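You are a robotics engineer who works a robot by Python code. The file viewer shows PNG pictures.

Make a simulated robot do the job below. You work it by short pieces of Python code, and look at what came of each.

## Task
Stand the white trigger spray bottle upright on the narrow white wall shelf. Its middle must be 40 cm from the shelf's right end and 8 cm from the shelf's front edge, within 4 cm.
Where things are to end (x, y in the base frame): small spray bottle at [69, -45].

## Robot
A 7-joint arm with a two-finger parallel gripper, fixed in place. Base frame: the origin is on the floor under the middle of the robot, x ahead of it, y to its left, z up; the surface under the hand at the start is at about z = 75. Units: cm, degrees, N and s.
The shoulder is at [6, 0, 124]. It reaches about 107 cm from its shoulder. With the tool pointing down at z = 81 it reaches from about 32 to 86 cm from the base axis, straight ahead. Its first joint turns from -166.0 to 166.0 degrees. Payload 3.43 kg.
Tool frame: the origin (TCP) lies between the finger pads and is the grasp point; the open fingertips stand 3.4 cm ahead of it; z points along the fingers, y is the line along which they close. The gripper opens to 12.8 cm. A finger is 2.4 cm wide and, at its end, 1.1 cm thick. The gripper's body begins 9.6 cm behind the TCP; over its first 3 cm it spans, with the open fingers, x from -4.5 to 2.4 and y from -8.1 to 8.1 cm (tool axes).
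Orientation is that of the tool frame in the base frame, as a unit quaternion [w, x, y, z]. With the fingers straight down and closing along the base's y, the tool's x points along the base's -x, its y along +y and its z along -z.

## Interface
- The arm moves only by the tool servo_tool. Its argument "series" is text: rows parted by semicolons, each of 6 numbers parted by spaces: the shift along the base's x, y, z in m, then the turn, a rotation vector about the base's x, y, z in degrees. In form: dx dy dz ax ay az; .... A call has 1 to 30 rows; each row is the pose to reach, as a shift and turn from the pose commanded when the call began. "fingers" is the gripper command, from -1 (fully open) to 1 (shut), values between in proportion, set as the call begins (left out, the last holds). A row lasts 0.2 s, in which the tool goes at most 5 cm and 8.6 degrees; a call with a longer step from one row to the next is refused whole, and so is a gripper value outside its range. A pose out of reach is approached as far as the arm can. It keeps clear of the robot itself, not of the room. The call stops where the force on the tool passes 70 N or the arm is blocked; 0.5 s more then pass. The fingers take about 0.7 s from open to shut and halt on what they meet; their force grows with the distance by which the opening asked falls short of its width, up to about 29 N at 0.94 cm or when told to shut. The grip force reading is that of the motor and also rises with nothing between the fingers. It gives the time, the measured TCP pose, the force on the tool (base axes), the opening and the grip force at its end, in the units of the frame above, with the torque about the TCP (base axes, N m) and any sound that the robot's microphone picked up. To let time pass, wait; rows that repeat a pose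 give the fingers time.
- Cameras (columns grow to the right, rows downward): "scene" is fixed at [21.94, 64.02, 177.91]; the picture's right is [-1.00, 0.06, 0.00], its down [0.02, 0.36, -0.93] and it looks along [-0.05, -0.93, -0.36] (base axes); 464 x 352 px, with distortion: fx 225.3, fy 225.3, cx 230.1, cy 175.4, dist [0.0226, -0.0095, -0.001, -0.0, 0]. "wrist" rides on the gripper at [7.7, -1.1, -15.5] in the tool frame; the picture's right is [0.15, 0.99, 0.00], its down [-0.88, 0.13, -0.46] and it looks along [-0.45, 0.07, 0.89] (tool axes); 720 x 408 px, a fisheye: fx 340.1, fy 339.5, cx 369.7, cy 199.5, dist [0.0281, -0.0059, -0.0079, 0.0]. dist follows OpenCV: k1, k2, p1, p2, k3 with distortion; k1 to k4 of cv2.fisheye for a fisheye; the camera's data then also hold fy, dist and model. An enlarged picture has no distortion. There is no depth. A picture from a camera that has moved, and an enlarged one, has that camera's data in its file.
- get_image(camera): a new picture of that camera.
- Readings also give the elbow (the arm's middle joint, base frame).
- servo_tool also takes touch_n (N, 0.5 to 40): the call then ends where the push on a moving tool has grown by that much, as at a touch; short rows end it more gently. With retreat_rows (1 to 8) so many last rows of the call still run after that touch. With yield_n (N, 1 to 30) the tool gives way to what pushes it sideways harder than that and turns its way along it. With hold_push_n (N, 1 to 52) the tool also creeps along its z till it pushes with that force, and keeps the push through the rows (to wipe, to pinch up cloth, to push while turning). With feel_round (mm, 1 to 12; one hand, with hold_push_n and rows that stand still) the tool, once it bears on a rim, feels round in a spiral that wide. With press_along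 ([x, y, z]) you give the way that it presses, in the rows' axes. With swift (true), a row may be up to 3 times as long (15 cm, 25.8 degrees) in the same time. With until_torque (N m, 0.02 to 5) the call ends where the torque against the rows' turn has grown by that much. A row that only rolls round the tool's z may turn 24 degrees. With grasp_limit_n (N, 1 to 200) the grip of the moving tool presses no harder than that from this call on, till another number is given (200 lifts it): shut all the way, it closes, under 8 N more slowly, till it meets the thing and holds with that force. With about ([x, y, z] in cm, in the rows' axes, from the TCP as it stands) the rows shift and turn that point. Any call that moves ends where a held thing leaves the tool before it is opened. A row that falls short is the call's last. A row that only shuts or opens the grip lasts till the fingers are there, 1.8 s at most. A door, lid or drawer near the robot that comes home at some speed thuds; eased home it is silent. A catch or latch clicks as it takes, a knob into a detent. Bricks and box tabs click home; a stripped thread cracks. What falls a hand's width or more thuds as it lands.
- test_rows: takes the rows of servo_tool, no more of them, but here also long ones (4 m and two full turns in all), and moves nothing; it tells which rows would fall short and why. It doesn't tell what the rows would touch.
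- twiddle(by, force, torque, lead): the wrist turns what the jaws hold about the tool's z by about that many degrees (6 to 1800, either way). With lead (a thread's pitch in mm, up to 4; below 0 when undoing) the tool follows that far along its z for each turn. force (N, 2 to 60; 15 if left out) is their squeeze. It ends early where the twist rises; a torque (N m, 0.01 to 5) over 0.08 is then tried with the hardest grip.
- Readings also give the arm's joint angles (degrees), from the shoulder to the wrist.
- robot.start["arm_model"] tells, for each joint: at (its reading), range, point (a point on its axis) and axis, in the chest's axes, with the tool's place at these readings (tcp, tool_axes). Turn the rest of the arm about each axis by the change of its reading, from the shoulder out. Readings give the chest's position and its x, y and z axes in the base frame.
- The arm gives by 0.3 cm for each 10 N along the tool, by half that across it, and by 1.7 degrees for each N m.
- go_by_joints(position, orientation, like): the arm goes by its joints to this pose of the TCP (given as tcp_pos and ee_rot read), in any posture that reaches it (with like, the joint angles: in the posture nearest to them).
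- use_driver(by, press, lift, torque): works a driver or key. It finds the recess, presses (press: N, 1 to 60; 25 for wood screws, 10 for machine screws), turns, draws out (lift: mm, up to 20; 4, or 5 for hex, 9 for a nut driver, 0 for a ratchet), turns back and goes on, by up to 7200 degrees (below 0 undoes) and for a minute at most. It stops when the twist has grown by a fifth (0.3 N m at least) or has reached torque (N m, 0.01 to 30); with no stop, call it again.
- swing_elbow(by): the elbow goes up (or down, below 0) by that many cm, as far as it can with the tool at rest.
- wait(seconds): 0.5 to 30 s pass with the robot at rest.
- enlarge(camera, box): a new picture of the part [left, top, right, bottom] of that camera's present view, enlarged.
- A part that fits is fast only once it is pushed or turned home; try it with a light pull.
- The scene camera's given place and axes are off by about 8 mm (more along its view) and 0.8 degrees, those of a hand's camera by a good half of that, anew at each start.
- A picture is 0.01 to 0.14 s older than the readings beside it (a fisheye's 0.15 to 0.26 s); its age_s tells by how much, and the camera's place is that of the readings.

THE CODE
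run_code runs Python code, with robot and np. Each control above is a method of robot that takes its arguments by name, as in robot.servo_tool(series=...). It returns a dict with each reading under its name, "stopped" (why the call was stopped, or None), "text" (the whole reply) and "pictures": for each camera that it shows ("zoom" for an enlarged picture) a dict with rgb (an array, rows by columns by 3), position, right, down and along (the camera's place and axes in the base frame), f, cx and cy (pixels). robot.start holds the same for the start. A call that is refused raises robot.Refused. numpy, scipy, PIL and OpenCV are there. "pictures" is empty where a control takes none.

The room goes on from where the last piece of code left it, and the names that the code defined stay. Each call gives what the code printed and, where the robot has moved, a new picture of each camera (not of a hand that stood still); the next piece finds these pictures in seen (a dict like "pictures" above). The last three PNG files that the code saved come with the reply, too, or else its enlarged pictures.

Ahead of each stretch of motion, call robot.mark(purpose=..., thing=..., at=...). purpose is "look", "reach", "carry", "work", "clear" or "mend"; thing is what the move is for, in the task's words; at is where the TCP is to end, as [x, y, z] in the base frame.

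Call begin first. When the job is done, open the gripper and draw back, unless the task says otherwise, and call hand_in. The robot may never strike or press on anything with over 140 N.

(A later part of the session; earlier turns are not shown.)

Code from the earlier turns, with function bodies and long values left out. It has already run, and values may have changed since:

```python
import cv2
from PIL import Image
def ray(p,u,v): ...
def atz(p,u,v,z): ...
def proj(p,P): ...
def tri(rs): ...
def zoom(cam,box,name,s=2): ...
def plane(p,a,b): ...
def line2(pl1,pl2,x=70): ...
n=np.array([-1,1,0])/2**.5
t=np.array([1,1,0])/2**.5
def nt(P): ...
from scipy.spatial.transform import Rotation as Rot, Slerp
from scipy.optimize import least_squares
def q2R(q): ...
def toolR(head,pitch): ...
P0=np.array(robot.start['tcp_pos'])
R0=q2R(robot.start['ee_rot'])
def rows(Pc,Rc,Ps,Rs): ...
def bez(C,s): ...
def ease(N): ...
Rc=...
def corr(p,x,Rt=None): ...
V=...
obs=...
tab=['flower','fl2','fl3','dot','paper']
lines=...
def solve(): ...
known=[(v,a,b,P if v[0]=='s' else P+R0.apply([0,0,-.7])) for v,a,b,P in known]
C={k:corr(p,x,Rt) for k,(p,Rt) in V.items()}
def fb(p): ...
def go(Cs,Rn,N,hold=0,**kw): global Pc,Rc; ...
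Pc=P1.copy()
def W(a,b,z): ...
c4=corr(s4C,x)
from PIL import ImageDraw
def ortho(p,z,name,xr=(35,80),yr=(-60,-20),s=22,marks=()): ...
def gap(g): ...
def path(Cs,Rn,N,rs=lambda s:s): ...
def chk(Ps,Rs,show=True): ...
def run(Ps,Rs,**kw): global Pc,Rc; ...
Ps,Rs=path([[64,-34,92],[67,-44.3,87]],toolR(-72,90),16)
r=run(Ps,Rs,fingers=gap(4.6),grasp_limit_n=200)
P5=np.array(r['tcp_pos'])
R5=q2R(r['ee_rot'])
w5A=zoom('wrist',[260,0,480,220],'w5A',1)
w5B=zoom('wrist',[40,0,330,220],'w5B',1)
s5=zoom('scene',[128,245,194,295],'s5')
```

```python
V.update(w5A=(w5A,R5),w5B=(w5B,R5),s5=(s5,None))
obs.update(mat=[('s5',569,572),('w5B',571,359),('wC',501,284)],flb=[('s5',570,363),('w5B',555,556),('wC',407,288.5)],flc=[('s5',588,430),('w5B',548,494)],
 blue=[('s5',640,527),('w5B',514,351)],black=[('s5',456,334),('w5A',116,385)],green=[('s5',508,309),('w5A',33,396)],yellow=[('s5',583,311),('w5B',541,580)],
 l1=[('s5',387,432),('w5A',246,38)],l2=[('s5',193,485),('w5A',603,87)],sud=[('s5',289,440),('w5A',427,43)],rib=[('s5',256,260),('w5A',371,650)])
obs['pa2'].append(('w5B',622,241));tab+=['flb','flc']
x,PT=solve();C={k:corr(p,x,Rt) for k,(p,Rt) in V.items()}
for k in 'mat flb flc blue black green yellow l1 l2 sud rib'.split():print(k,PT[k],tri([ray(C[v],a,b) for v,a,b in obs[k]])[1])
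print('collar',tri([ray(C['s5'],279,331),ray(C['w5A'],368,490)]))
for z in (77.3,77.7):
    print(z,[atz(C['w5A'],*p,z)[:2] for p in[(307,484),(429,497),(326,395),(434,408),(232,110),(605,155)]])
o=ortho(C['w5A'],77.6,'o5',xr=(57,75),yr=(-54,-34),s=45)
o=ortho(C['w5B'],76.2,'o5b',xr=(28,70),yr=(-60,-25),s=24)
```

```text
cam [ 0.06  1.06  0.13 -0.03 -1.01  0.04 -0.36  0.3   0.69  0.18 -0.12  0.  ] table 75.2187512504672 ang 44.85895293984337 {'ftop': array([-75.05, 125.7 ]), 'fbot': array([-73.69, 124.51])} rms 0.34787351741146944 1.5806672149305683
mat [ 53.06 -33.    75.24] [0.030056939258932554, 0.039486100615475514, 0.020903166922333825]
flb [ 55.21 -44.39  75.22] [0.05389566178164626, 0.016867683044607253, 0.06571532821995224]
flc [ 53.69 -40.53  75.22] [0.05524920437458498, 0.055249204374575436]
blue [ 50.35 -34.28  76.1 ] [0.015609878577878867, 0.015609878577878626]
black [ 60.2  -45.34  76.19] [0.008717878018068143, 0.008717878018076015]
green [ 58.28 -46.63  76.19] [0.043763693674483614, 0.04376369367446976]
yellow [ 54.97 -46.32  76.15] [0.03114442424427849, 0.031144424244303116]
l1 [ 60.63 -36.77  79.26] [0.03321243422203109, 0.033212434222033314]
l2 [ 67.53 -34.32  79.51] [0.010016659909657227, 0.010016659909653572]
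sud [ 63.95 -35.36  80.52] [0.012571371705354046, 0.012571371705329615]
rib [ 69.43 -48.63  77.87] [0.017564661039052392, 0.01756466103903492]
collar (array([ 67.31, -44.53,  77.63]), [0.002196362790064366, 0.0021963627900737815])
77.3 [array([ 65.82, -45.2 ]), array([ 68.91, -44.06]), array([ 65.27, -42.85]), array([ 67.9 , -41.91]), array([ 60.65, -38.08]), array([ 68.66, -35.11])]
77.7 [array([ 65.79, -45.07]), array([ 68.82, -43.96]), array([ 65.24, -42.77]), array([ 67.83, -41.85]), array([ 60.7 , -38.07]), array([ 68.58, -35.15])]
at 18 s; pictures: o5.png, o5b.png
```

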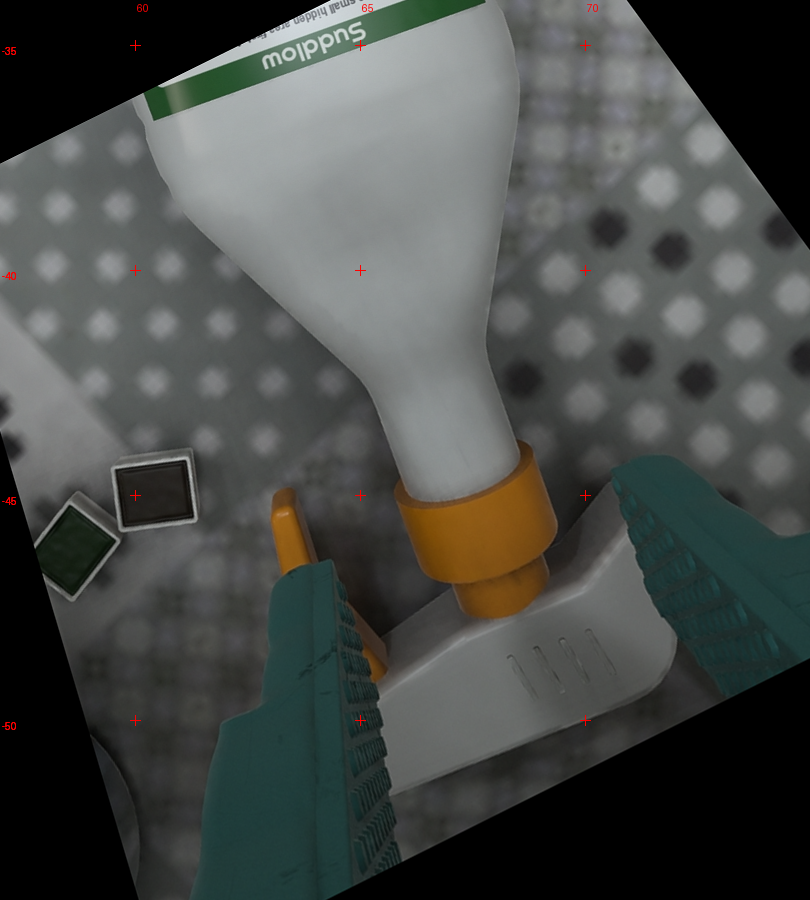

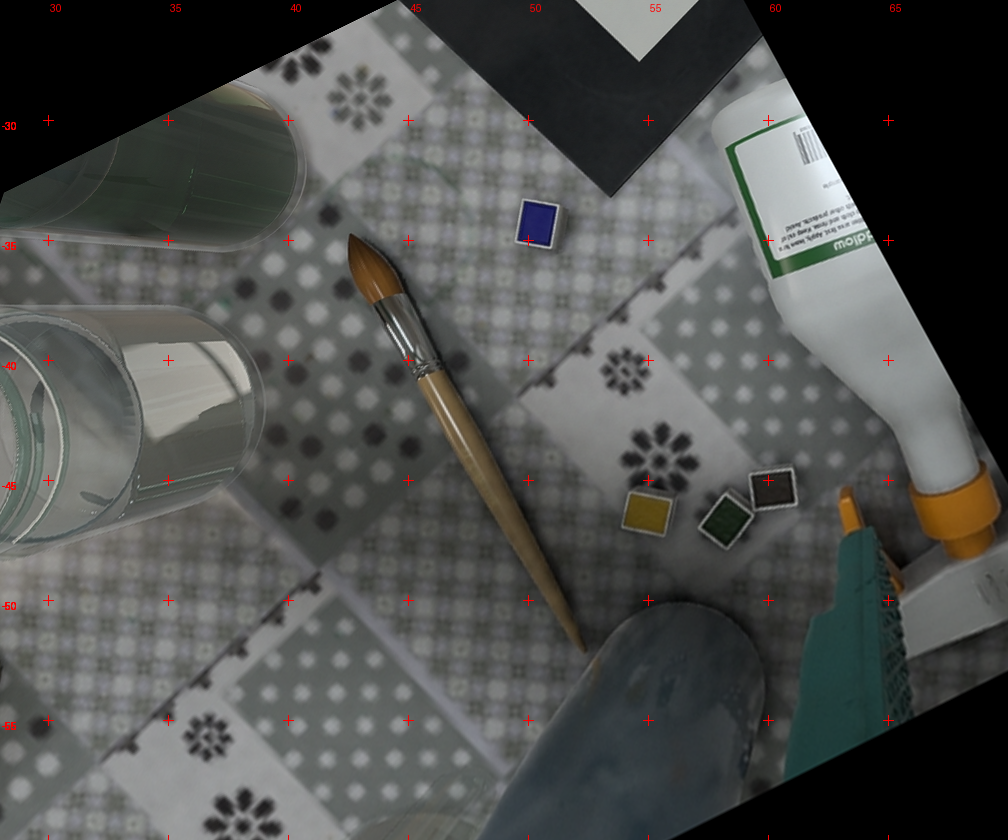

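```python
Bc=np.array([84.3,-28.4,75.22])
mod={k:PT[k]-Bc for k in('labTL','labTR','labBL','barcode','nozzle','trigtip')}
mod['rib']=tri([ray(C['sC'],399,201),ray(C['w1A'],370,656)])[0]-Bc
mod['labBR']=tri([ray(C['sC'],574,482),ray(C['w1A'],328,163)])[0]-Bc
mod['labBR']=mod['labTR']+mod['labBL']-mod['labTL']
mod['sud']=tri([ray(C['wD'],528,299),ray(C['w1A'],406,292)])[0]-Bc
print(mod)
ob=[('labTR','s5',387,432),('labTR','w5A',246,38),('labTL','s5',193,485),('labTL','w5A',603,87),('labBL','s5',202,568),('labBR','s5',397,512),('labBR','w5B',657,365),
('barcode','s5',296,503),('nozzle','s5',395,238),('rib','s5',256,260),('rib','w5A',371,650),('sud','w5A',427,43),('trigtip','w5A',219,436),('trigtip','s5',383,325)]
Rinit=Rot.from_rotvec(np.radians(90)*np.array([0.94,0.34,0]))*Rot.from_euler('z',-49,degrees=True)
def ff(p):
    R=Rot.from_rotvec(p[3:])*Rinit;res=[]
    for k,v,a,b in ob:
        o,d=ray(C[v],a,b);res+=list(np.cross(R.apply(mod[k])+p[:3]-o,d))
    return res
s=least_squares(ff,[62.4,-30,77.7,0,0,0]);RB=Rot.from_rotvec(s.x[3:])*Rinit;B0=s.x[:3];ax=RB.apply([0,0,1])
print(B0,ax,np.degrees(np.arctan2(ax[1],ax[0])),np.degrees(np.arcsin(ax[2])),RB.apply([.358,.934,0]),np.abs(s.fun).max())
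for h in(13.9,15,16.3):print(h,B0+h*ax)
def hgt(p):
    o,d=ray(C['w1A'],*p);m=np.array([.934,-.358,0]);P=o+d*((Bc-o)@m)/(d@m)-Bc;return np.array([P@[.358,.934,0],P[2]])
for k,p in dict(neckL=(341,483),neckR=(405,492),colL=(329,540),colR=(405,549),colTL=(324,582),colTR=(401,591),back=(430,591),back2=(383,610),trig=(277,517),trig2=(272,560)).items():print(k,hgt(p))
```

```text
{'labTL': array([-0.36,  3.92,  6.42]), 'labTR': array([-2.88, -2.64,  6.35]), 'labBL': array([-0.3 ,  3.89,  1.44]), 'barcode': array([-2.35,  0.76,  2.51]), 'nozzle': array([-1.64, -4.99, 21.42]), 'trigtip': array([-1.46, -3.89, 15.53]), 'rib': array([-0.9 ,  0.96, 20.7 ]), 'labBR': array([-2.82, -2.66,  1.37]), 'sud': array([-2.18,  0.71,  6.08])}
[ 61.85 -29.38  78.35] [ 0.34 -0.94 -0.08] -69.97760688695587 -4.745527383372038 [0.94 0.34 0.02] 0.18129301858597202
13.9 [ 66.59 -42.4   77.2 ]
15 [ 66.97 -43.43  77.11]
16.3 [ 67.41 -44.65  77.  ]
neckL [-1.47 13.82]
neckR [ 1.29 13.85]
colL [-1.66 16.28]
colR [ 1.62 16.28]
colTL [-1.64 18.07]
colTR [ 1.69 18.1 ]
back [ 2.95 17.96]
back2 [ 1.02 19.  ]
trig [-3.94 15.57]
trig2 [-3.92 17.39]
at 18 s; pictures: none, as the robot has not moved
```

```python
base_known=[k for k in known if k[0][0]=='s']
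def mk(dy):
    g0=6.39+dy;g5=2.325+dy
    return base_known+[('wA',560,478,P0+R0.apply([-1.2,-g0,3.4])),('wA',560,344,P0+R0.apply([1.2,-g0,3.4])),('wF',152,462,P0+R0.apply([-1.2,g0,3.4])),('wF',209,281,P0+R0.apply([1.2,g0,3.4])),
     ('w5A',236,502,P5+R5.apply([1.2,-g5,3.4])),('w5A',477,540,P5+R5.apply([1.2,g5,3.4])),
     ('s5',193,253,P5+R5.apply([1.2,2.9,3.4])),('s5',343,215,P5+R5.apply([1.2,-2.9,3.4]))]
for dy in(0,.3,.15):
    known=mk(dy);x,PT=solve();C={k:corr(p,x,Rt) for k,(p,Rt) in V.items()}
    s=least_squares(ff,[62.4,-30,77.7,0,0,0]);RB=Rot.from_rotvec(s.x[3:])*Rinit;B0=s.x[:3];ax=RB.apply([0,0,1]);print(dy,B0+16.3*ax,ax)
    print([np.round(proj(C[v],P)[0]-[a,b]).tolist() for v,a,b,P in known[-8:]])
```

```text
cam [ 0.23  0.72  0.05  0.08 -1.    0.04 -0.22  0.4   0.97  0.27 -0.3  -0.01] table 75.13914383372388 ang 44.72374126379222 {'ftop': array([-74.36, 125.88]), 'fbot': array([-73.05, 124.68])} rms 0.36378001706529495 2.1525013133942372
0 [ 67.47 -44.56  76.89] [ 0.34 -0.94 -0.09]
[[-0.0, 0.0], [-2.0, -3.0], [-24.0, -4.0], [-23.0, -9.0], [11.0, 5.0], [2.0, 0.0], [-0.0, -0.0], [-4.0, -0.0]]
cam [ 0.08  0.88  0.19  0.08 -1.01  0.05 -0.17  0.35  0.81  0.17 -0.29 -0.01] table 75.12194609776861 ang 44.714657191043905 {'ftop': array([-74.54, 125.84]), 'fbot': array([-73.21, 124.64])} rms 0.3657714620446832 1.8055269164192185
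0.3 [ 67.43 -44.52  76.94] [ 0.34 -0.94 -0.09]
[[-14.0, -3.0], [-16.0, -5.0], [-3.0, -4.0], [-1.0, -7.0], [-2.0, 3.0], [16.0, 2.0], [-1.0, -0.0], [-5.0, -0.0]]
cam [ 0.16  0.81  0.12  0.08 -1.01  0.04 -0.19  0.37  0.89  0.22 -0.29 -0.01] table 75.13196802288812 ang 44.717082735332454 {'ftop': array([-74.45, 125.86]), 'fbot': array([-73.13, 124.65])} rms 0.35154677385942035 1.9791373991656986
0.15 [ 67.45 -44.54  76.91] [ 0.34 -0.94 -0.09]
[[-7.0, -1.0], [-9.0, -4.0], [-13.0, -4.0], [-11.0, -8.0], [4.0, 4.0], [9.0, 1.0], [-1.0, -0.0], [-4.0, -0.0]]
at 18 s; pictures: none, as the robot has not moved
```

```python
Pc=P5.copy()
Rn=toolR(-70,95);K=np.array([67.45,-44.54,76.9]);G2=K-1.85*Rn.apply([0,0,1]);print(G2)
Ps,Rs=path([G2-6.5*Rn.apply([0,0,1]),G2-4*Rn.apply([0,0,1]),G2],Rn,12,rs=lambda s:s*2.2)
if chk(Ps,Rs):
    robot.mark(purpose='mend',thing='white trigger spray bottle',at=[float(v) for v in G2])
    r=run(Ps,Rs,touch_n=3)
    w6=zoom('wrist',[260,80,480,300],'w6',1);s6=zoom('scene',[135,255,175,290],'s6')
```

```text
[ 67.51 -44.69  78.74]
[ 67.17 -44.57  86.73] wrist [-79.33  15.83 111.83] cam [ 63.77 -37.81 102.34]
[ 67.41 -44.85  85.53] wrist [-80.51  15.42 110.6 ] cam [ 64.11 -38.67 101.4 ]
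[ 67.56 -44.98  83.72] wrist [-81.56  15.05 108.72] cam [ 64.37 -39.42  99.83]
[ 67.58 -44.91  81.56] wrist [-81.52  15.11 106.56] cam [ 64.38 -39.34  97.67]
[ 67.53 -44.76  79.6 ] wrist [-81.39  15.18 104.61] cam [ 64.34 -39.2   95.72]
[ 67.51 -44.69  78.74] wrist [-81.32  15.21 103.75] cam [ 64.31 -39.13  94.86]
1.1 1.38 every row is in reach
time_s: 22.4
tcp_pos: [67.55, -44.88, 78.73]
ee_rot: [-0.032, 0.577, 0.816, 0.024]
wrist_force: [1.0, -0.6, -1.1]
torque: [0.03, 0.0, 0.0]
finger_gap: 4.65
grasp_force: 0.0
joint angles: [52.4, 65.4, -58.1, 37.5, 54.1, -90.6, 49.2]
elbow: [33.48, -29.76, 107.67]
joints allow a turn about the tool's z of: [130.0, -220.0]
w6 1034.4 359.0 393.0 (720, 720, 3)
s6 4583.6 1984.7 -1611.1 (708, 928, 3)
at 22 s; pictures: scene, wrist, w6.png, s6.png
```

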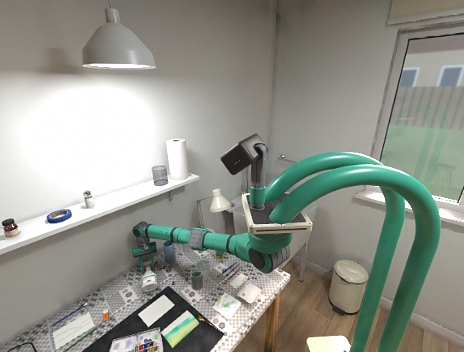

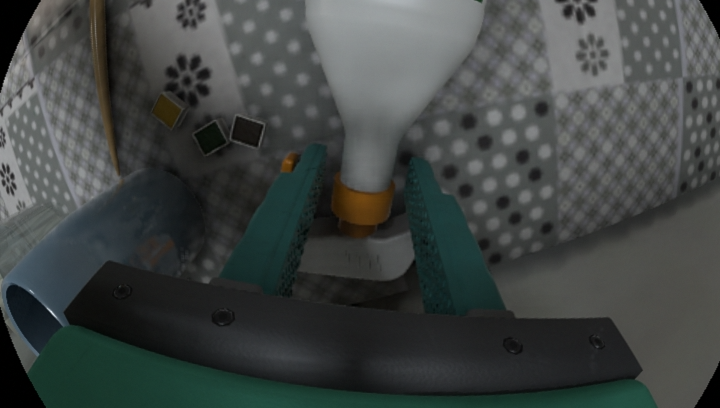

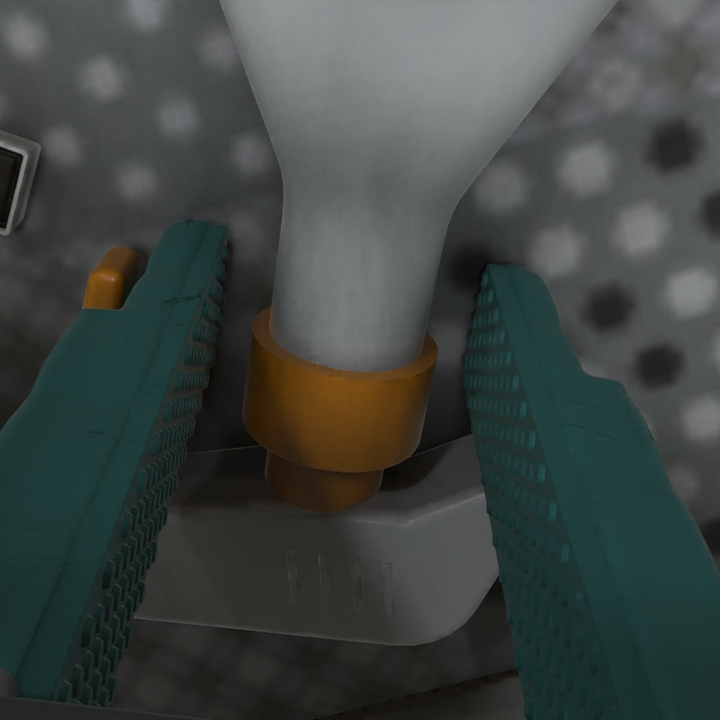

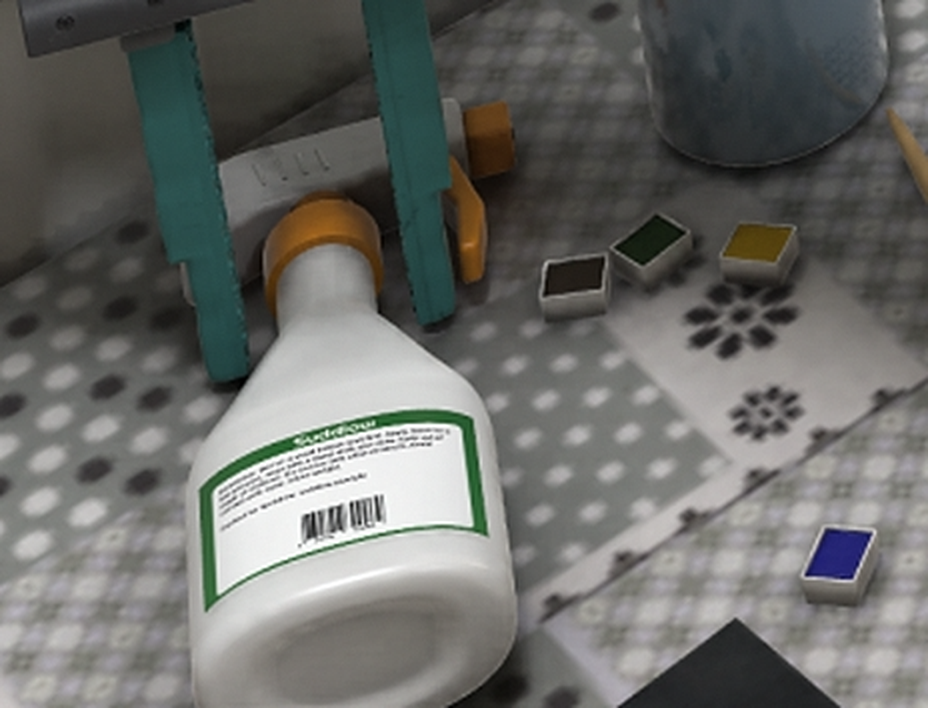

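```python
r=run([Pc],[Rc],fingers=1,grasp_limit_n=200)
Pm=np.array(r['tcp_pos']);Rm=q2R(r['ee_rot']);K=B0+16.3*ax
kt=Rm.inv().apply(K-Pm);print('collar rim in tool',kt)
Pc=Pm.copy();Rc_keep=Rc
E=np.array([B0[0],B0[1],75.13]);Z=np.array([0,0,1.])
def sm(u):u=min(1,max(0,u));return u*u*(3-2*u)
def arc(s):
    u=min(1,s/0.86);th=-5+95*sm(u);hd=-70+22*sm((th-5)/85)
    h=np.array([np.cos(np.radians(hd)),np.sin(np.radians(hd)),0]);a=np.radians(max(th,0))
    Kp=E+.5*Z+.5*h+15.8*(np.cos(a)*h+np.sin(a)*Z)+2.0*(-np.sin(a)*h+np.cos(a)*Z)
    if th<0:Kp=Kp+(K-Kp)*(-th/5)
    Kp=Kp+Z*2.5*sm((s-.72)/.28)
    R=toolR(hd,90-th);return Kp-R.apply(kt),R
N=26
Ps,Rs=map(list,zip(*[arc(i/N) for i in range(1,N+1)]))
ok=chk(Ps,Rs)
w7=zoom('wrist',[260,80,480,300],'w7',1)
```

```text
time_s: 23.4
tcp_pos: [67.54, -44.89, 78.71]
ee_rot: [-0.031, 0.573, 0.818, 0.024]
wrist_force: [-0.2, -0.3, 0.9]
mean force: [0.03, 0.27, 0.17]
torque: [0.03, 0.01, -0.01]
finger_gap: 3.26
grasp_force: 28.8
joint angles: [52.4, 65.3, -58.1, 37.5, 54.0, -90.6, 48.8]
elbow: [33.48, -29.76, 107.67]
joints allow a turn about the tool's z of: [130.0, -220.0]
collar rim in tool [0.21 0.03 1.82]
[ 67.53 -44.87  79.03] wrist [-80.61  15.5  104.1 ] cam [ 64.13 -38.74  94.89]
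[ 67.43 -44.6   80.29] wrist [-78.02  16.7  105.36] cam [ 63.49 -36.98  95.36]
[ 67.22 -43.72  82.66] wrist [-73.76  18.76 107.22] cam [ 62.46 -34.06  96.24]
[ 67.13 -42.04  85.35] wrist [-68.22  21.47 108.49] cam [ 61.1  -30.35  96.66]
[ 66.92 -39.54  87.95] wrist [-61.64  23.98 108.5 ] cam [ 59.2  -26.4   96.22]
[ 66.22 -36.54  90.05] wrist [-54.64  25.46 106.93] cam [ 56.69 -22.85  94.78]
[ 64.89 -33.5   91.42] wrist [-48.1   25.69 103.93] cam [ 53.9  -20.13  92.47]
[ 63.14 -30.86  92.02] wrist [-42.81  25.19 100.07] cam [ 51.43 -18.28  89.7 ]
[ 61.44 -28.82  92.05] wrist [-39.12  24.68  96.17] cam [ 49.7 -17.1  87. ]
[ 60.2  -27.45  92.02] wrist [-36.95  24.5   93.32] cam [ 48.78 -16.38  85.13]
[ 59.66 -26.85  92.71] wrist [-36.11  24.51  92.75] cam [ 48.46 -16.06  85.03]
[ 59.64 -26.84  93.68] wrist [-36.09  24.51  93.68] cam [ 48.45 -16.06  85.98]
[ 59.64 -26.84  94.14] wrist [-36.09  24.51  94.14] cam [ 48.45 -16.06  86.44]
1.87 6.82 every row is in reach
w7 1034.4 359.0 393.0 (720, 720, 3)
at 23 s; pictures: scene, wrist, w7.png
```

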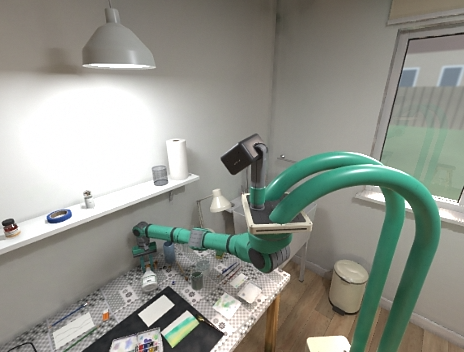

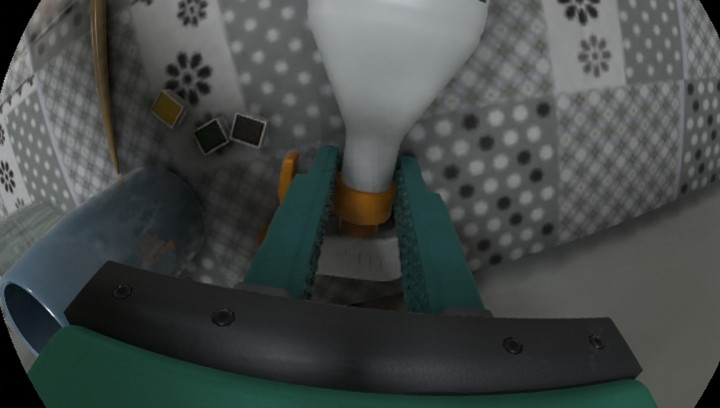

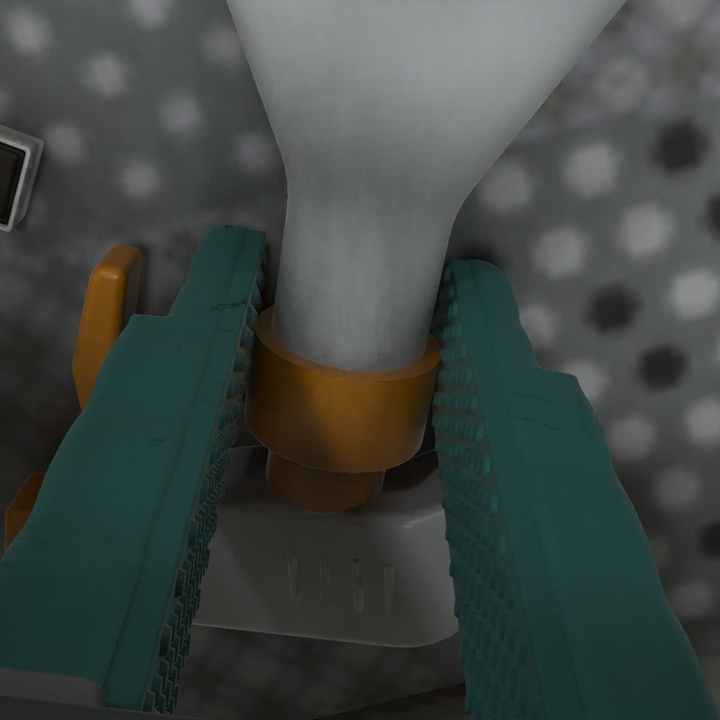

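```python
robot.mark(purpose='mend',thing='white trigger spray bottle',at=[float(v) for v in Ps[-1]])
r=run(Ps,Rs)
P8=np.array(r['tcp_pos']);R8=q2R(r['ee_rot'])
w8=zoom('wrist',[260,80,480,300],'w8',1);s8=zoom('scene',[110,240,210,320],'s8')
```

```text
time_s: 28.9
tcp_pos: [59.57, -26.79, 94.12]
ee_rot: [0.648, 0.288, 0.644, -0.287]
wrist_force: [-0.1, 0.0, -5.1]
torque: [0.09, 0.1, 0.04]
finger_gap: 3.25
grasp_force: 29.0
joint angles: [81.8, 56.5, -116.5, 120.3, -41.6, -95.5, 92.7]
elbow: [14.56, -34.42, 98.46]
joints allow a turn about the tool's z of: [110.0, -320.0]
w8 1034.4 359.0 393.0 (720, 720, 3)
s8 2010.2 1085.7 -573.3 (708, 928, 3)
at 29 s; pictures: scene, wrist, w8.png, s8.png
```

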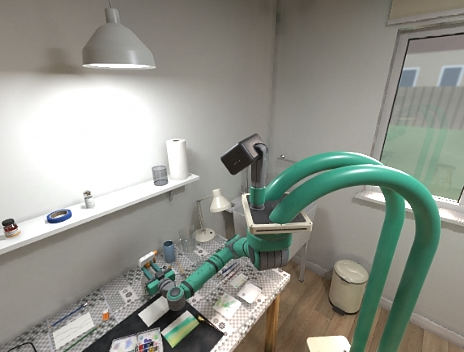

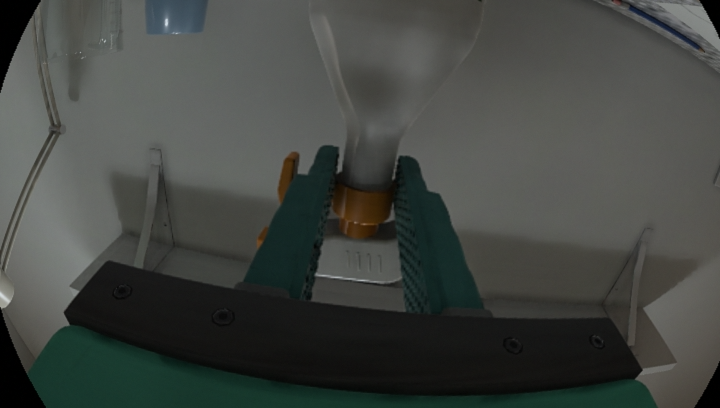

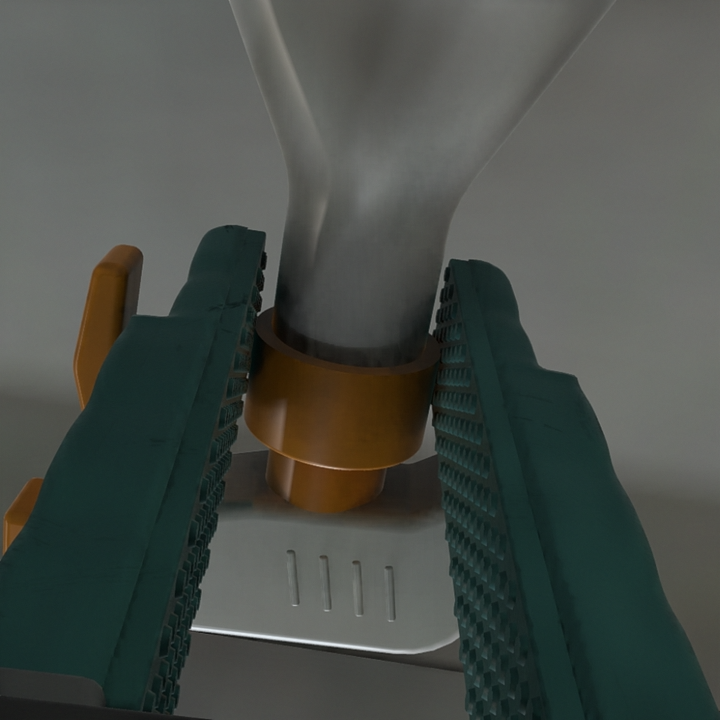

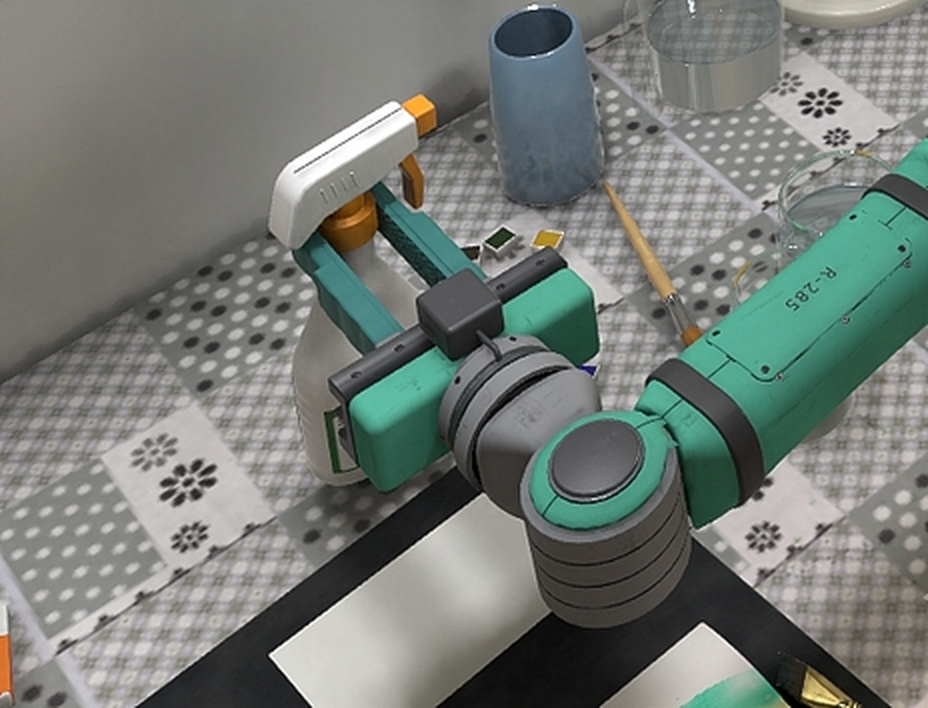

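```python
W8=seen['wrist']
w8b=zoom('wrist',[55,225,145,305],'w8b',1)
Image.fromarray(W8['rgb'][210:330,40:160]).resize((960,960),Image.LANCZOS).save('w8c.png')
Rp=toolR(-45,0)
Ps,Rs=path([W(-61.5,21,120),W(-62.5,17.5,149)],Rp,26)
ok=chk(Ps,Rs,False)
print(robot.test_rows(series=rows(Pc,Rc,Ps+[W(-78.5,17.3,148),W(-78.5,17.3,142)],Rs+[Rp,Rp]))['text'])
```

```text
w8b 1217.2 1654.7 29.0 (720, 720, 3)
3.19 0.17 every row is in reach
every row is in reach
at 29 s; pictures: scene, wrist, w8b.png, w8c.png
```

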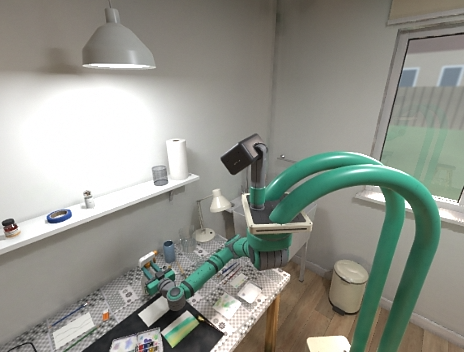

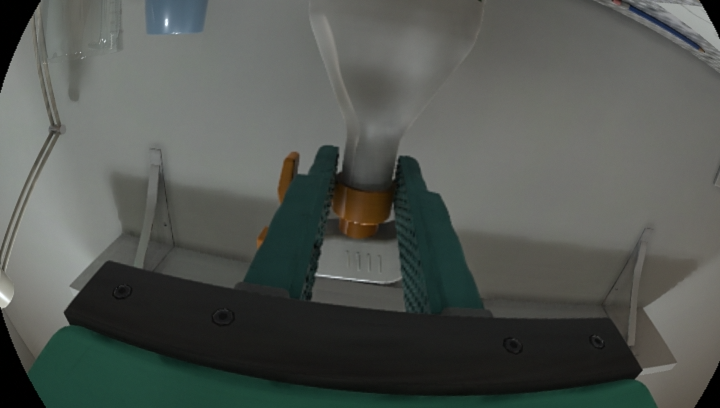

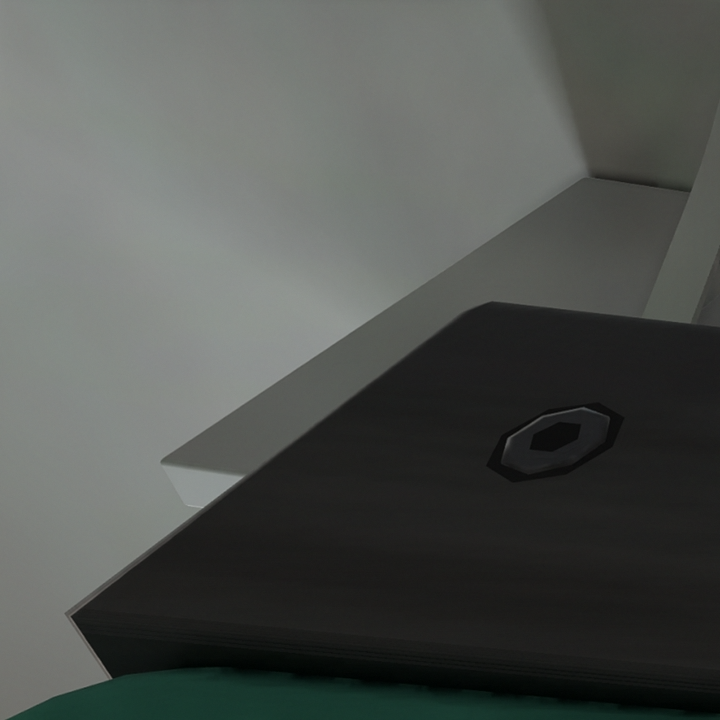

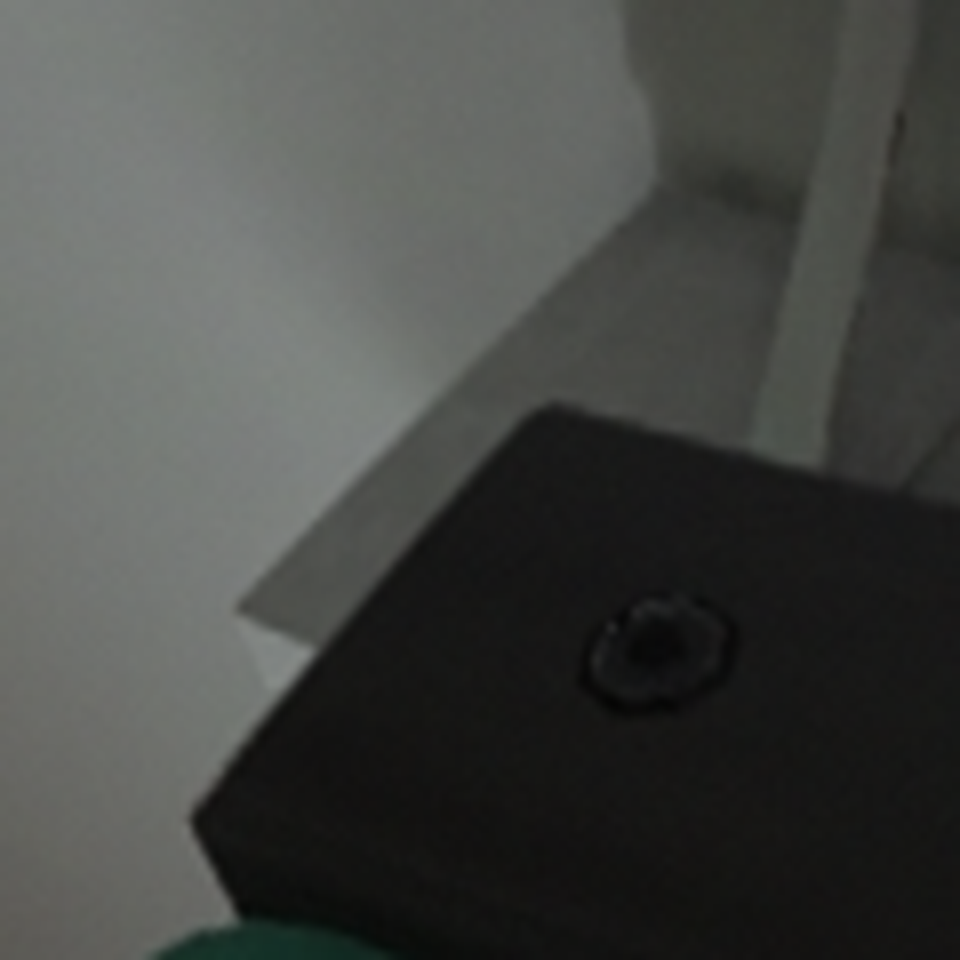

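```python
V.update(w8b=(w8b,R8));obs.update(ct=[('s1B',737,390),('w8b',186,506)],cb=[('s1B',738,417),('w8b',160,462)])
lines={k:[p for p in v if p[0]!='wC'] for k,v in lines.items()};lines={}
x,PT=solve();C={k:corr(p,x,Rt) for k,(p,Rt) in V.items()}
for k in('ct','cb'):print(k,PT[k],nt(PT[k]),tri([ray(C[v],a,b) for v,a,b in obs[k]])[1])
print('back',nt(atz(C['w8b'],585,177,PT['cb'][2])))
print('front',nt(atz(C['s1B'],0,663,PT['ct'][2])),nt(atz(C['sB'],0,574,PT['ct'][2])))
print('target',PT['ct']+40*t-8*n)
```

```text
cam [ 0.2   0.71  0.12  0.07 -0.93  0.11 -0.19  0.37  0.87  0.22 -0.29 -0.  ] table 75.15636780387399 ang 87.1037549765365 {} rms 0.330345865670572 1.936387452011597
ct [ 35.36 -67.46 126.81] [-72.71 -22.7  126.81] [0.05106061463382499, 0.05106061463384812]
cb [ 35.38 -67.57 124.82] [-72.8  -22.76 124.82] [0.0029941670211966085, 0.002994167021192633]
back [-89.52 -22.73 124.82]
front [-72.58  26.   126.81] [-72.77  68.64 126.81]
target [ 69.3  -44.83 126.81]
at 29 s; pictures: none, as the robot has not moved
```

```python
def rounded(pts,rad):
    pts=[np.array(p,float) for p in pts];out=[pts[0]]
    for a,b,c in zip(pts[:-2],pts[1:-1],pts[2:]):
        la,lc=np.linalg.norm(a-b),np.linalg.norm(c-b)
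        ra=min(rad,la*(1 if a is pts[0] else .5));rc=min(rad,lc*(1 if c is pts[-1] else .5))
        out+=[bez([b+(a-b)/la*ra,b,b+(c-b)/lc*rc],s) for s in np.linspace(0,1,20)]
    out.append(pts[-1]);out=np.array(out);L=np.r_[0,np.cumsum(np.linalg.norm(np.diff(out,axis=0),axis=1))]
    return lambda s:np.array([np.interp(s*L[-1],L,out[:,i]) for i in range(3)])
def path2(pts,Rn,N,rad=5,rs=lambda s:s):
    f=rounded([Pc]+list(pts),rad);sl=Slerp([0,1],Rot.concatenate([Rc,Rn]));ss=ease(N)
    return [f(s) for s in ss],[sl(min(1,max(0,rs(s)))) for s in ss]
Ps,Rs=path2([W(-61.5,17.3,148.5),W(-78.8,17.15,148.5),W(-78.8,17.15,144.8)],Rp,30,rad=8)
print(np.array([nt(p) for p in Ps])[14:])
if chk(Ps,Rs,False) and all(p[2]>146.5 for p in Ps if -76<nt(p)[0]<-66):
    robot.mark(purpose='carry',thing='white trigger spray bottle',at=[float(v) for v in W(-78.8,17.15,143.3)])
    r=run(Ps,Rs)
    w9=zoom('wrist',[260,80,480,300],'w9',1);s9=zoom('scene',[80,130,190,215],'s9')
```

```text
[[-61.38  19.38 129.3 ]
 [-61.4   19.   132.81]
 [-61.42  18.62 136.29]
 [-61.44  18.25 139.71]
 [-61.7   17.89 143.02]
 [-62.97  17.57 145.92]
 [-65.37  17.35 147.76]
 [-68.14  17.25 148.43]
 [-70.79  17.22 148.5 ]
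 [-73.19  17.2  148.4 ]
 [-75.28  17.18 148.08]
 [-76.98  17.17 147.49]
 [-78.13  17.16 146.62]
 [-78.66  17.15 145.69]
 [-78.79  17.15 145.03]
 [-78.8   17.15 144.8 ]]
3.53 0.15 every row is in reach
time_s: 35.8
tcp_pos: [67.71, -43.52, 144.79]
ee_rot: [0.657, 0.271, 0.65, -0.271]
wrist_force: [0.1, -0.1, -5.4]
torque: [0.08, 0.06, 0.02]
finger_gap: 3.25
grasp_force: 28.5
joint angles: [73.7, 86.0, -56.7, 107.9, 12.0, -81.5, 57.0]
elbow: [21.44, -40.88, 123.23]
joints allow a turn about the tool's z of: [260.0, -100.0]
w9 1034.4 359.0 393.0 (720, 720, 3)
s9 1880.4 1252.7 378.5 (708, 928, 3)
at 36 s; pictures: scene, wrist, w9.png, s9.png
```

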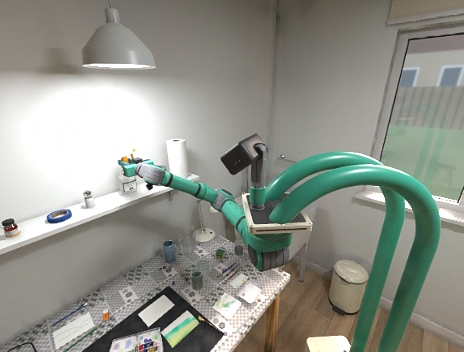

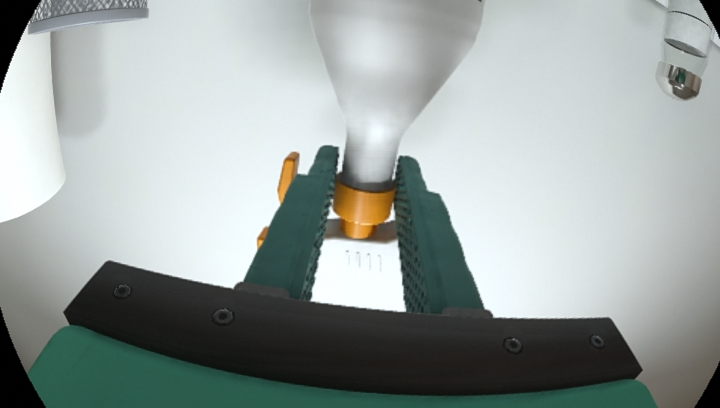

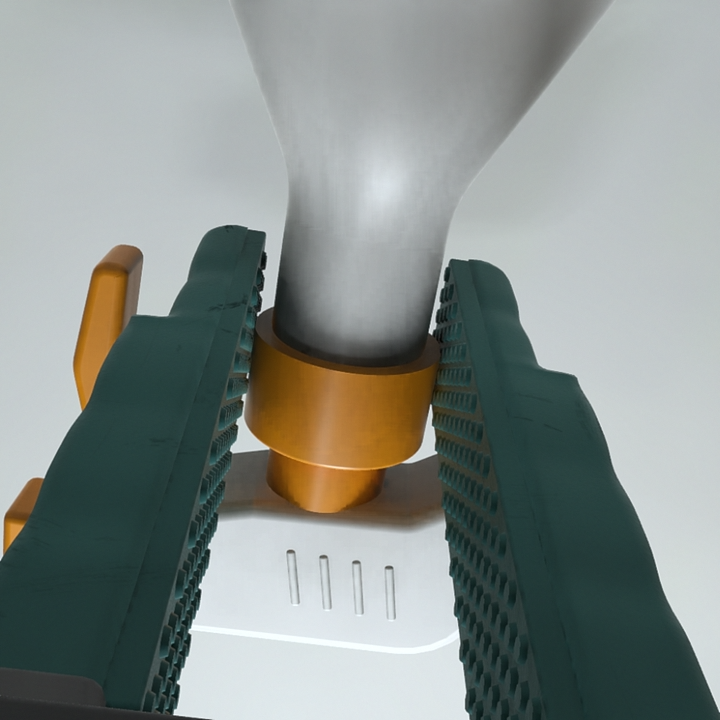

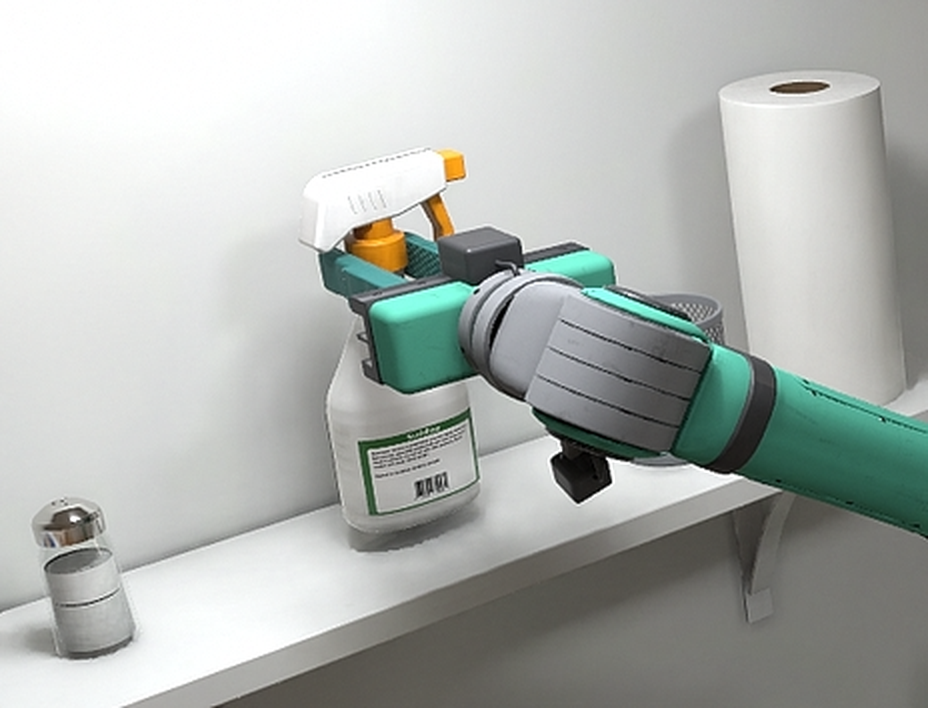

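```python
dz=np.cumsum([.3,.35,.3,.2]+[.15]*10)
r=run([Pc-Z*d for d in dz],[Rc]*len(dz),touch_n=3)
s10=zoom('scene',[100,140,160,205],'s10')
```

```text
time_s: 38.0
tcp_pos: [67.84, -43.44, 143.48]
ee_rot: [0.655, 0.272, 0.65, -0.273]
wrist_force: [0.2, 0.5, -3.8]
torque: [0.07, 0.17, 0.01]
finger_gap: 3.25
grasp_force: 28.7
joint angles: [73.9, 84.6, -57.3, 108.8, 10.7, -81.5, 57.1]
elbow: [21.44, -41.01, 122.08]
joints allow a turn about the tool's z of: [270.0, -100.0]
stopped in row 9: the force on the tool changed by as much as was asked; the commanded pose now lies on the row's line, as far along as the tool got
s10 2466.0 1554.1 386.1 (708, 928, 3)
at 38 s; pictures: scene, wrist, s10.png
```

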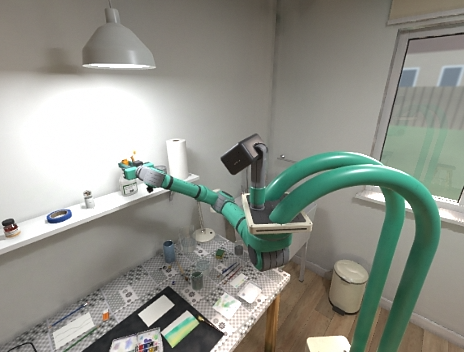

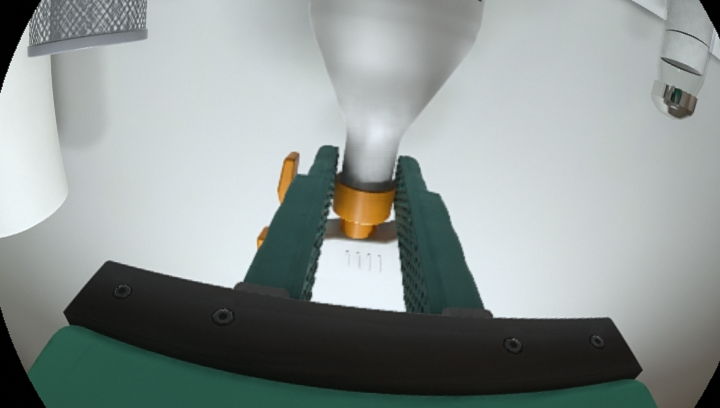

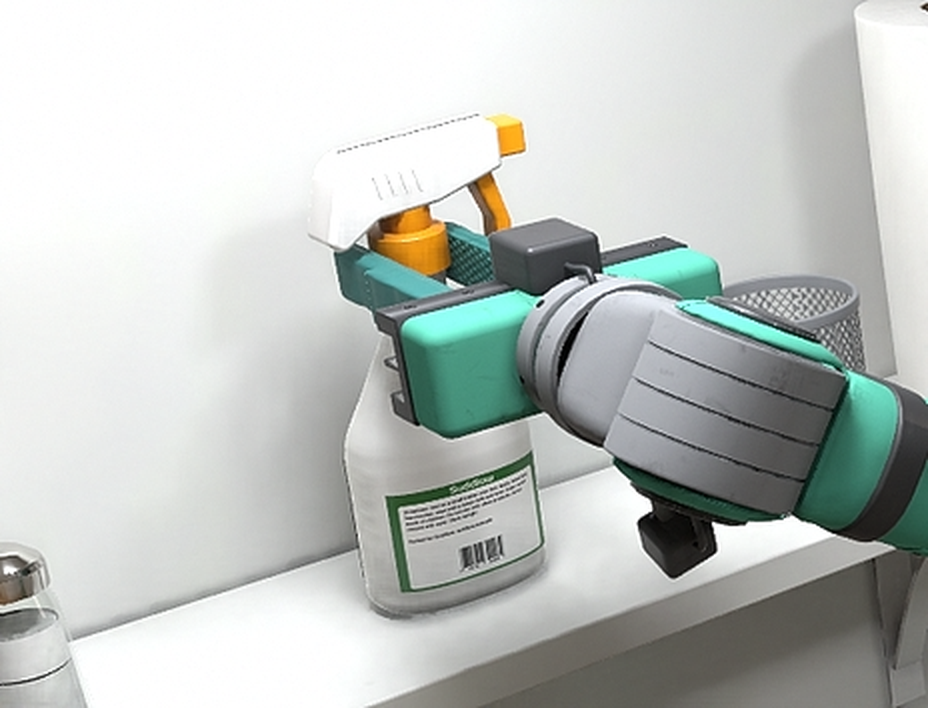

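```python
r=run([Pc-Z*.12]*3,[Rc]*3)
```

```text
time_s: 38.7
tcp_pos: [67.81, -43.44, 143.48]
ee_rot: [0.656, 0.272, 0.649, -0.272]
wrist_force: [-1.5, 0.2, -0.1]
mean force: [-0.14, 0.26, -0.28]
torque: [0.09, 0.1, -0.01]
finger_gap: 3.25
grasp_force: 29.0
joint angles: [73.9, 84.5, -57.3, 108.8, 10.6, -81.4, 57.1]
elbow: [21.2, -40.74, 122.04]
joints allow a turn about the tool's z of: [270.0, -100.0]
at 39 s; pictures: scene, wrist
```

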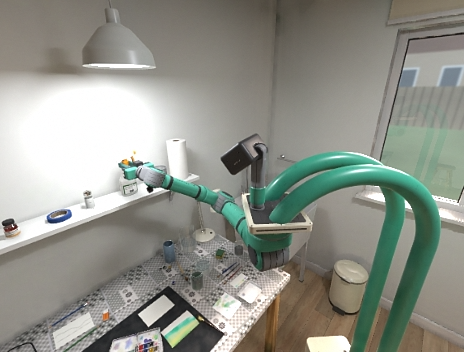

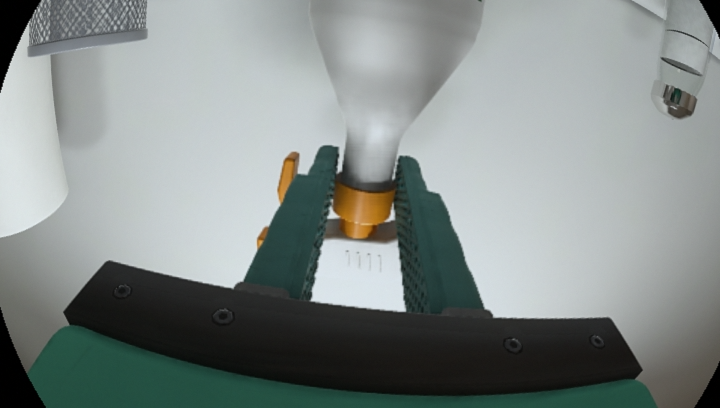

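```python
Pb=Pc+15*n-Z*1.0
robot.mark(purpose='clear',thing='white trigger spray bottle',at=[float(v) for v in Pb])
r=run([Pc],[Rc],fingers=gap(4.4))
if r['finger_gap']>4.1:
    Ps,Rs=path([Pb],Rp,10);r=run(Ps,Rs)
P11=np.array(r['tcp_pos']);R11=q2R(r['ee_rot'])
s11=zoom('scene',[100,140,160,205],'s11')
s11b=zoom('scene',[128,235,214,300],'s11b')
```

```text
time_s: 40.8
tcp_pos: [67.76, -43.42, 143.29]
ee_rot: [0.656, 0.271, 0.65, -0.271]
wrist_force: [0.6, -0.6, -0.6]
mean force: [0.38, 0.25, -0.36]
torque: [0.0, 0.0, 0.04]
finger_gap: 4.44
grasp_force: 0.0
joint angles: [73.9, 84.3, -57.3, 108.9, 10.5, -81.4, 57.1]
elbow: [21.16, -40.73, 121.93]
joints allow a turn about the tool's z of: [270.0, -100.0]
time_s: 43.3
tcp_pos: [57.13, -32.77, 142.05]
ee_rot: [0.655, 0.27, 0.653, -0.267]
wrist_force: [0.5, 0.6, 0.2]
torque: [0.04, -0.01, 0.01]
finger_gap: 4.44
grasp_force: 0.1
joint angles: [76.7, 84.1, -54.8, 132.4, 14.0, -101.9, 60.0]
elbow: [19.36, -41.75, 121.84]
joints allow a turn about the tool's z of: [270.0, -100.0]
s11 2466.0 1554.1 386.1 (708, 928, 3)
s11b 2443.0 1102.3 -639.7 (708, 928, 3)
at 43 s; pictures: scene, wrist, s11.png, s11b.png
```

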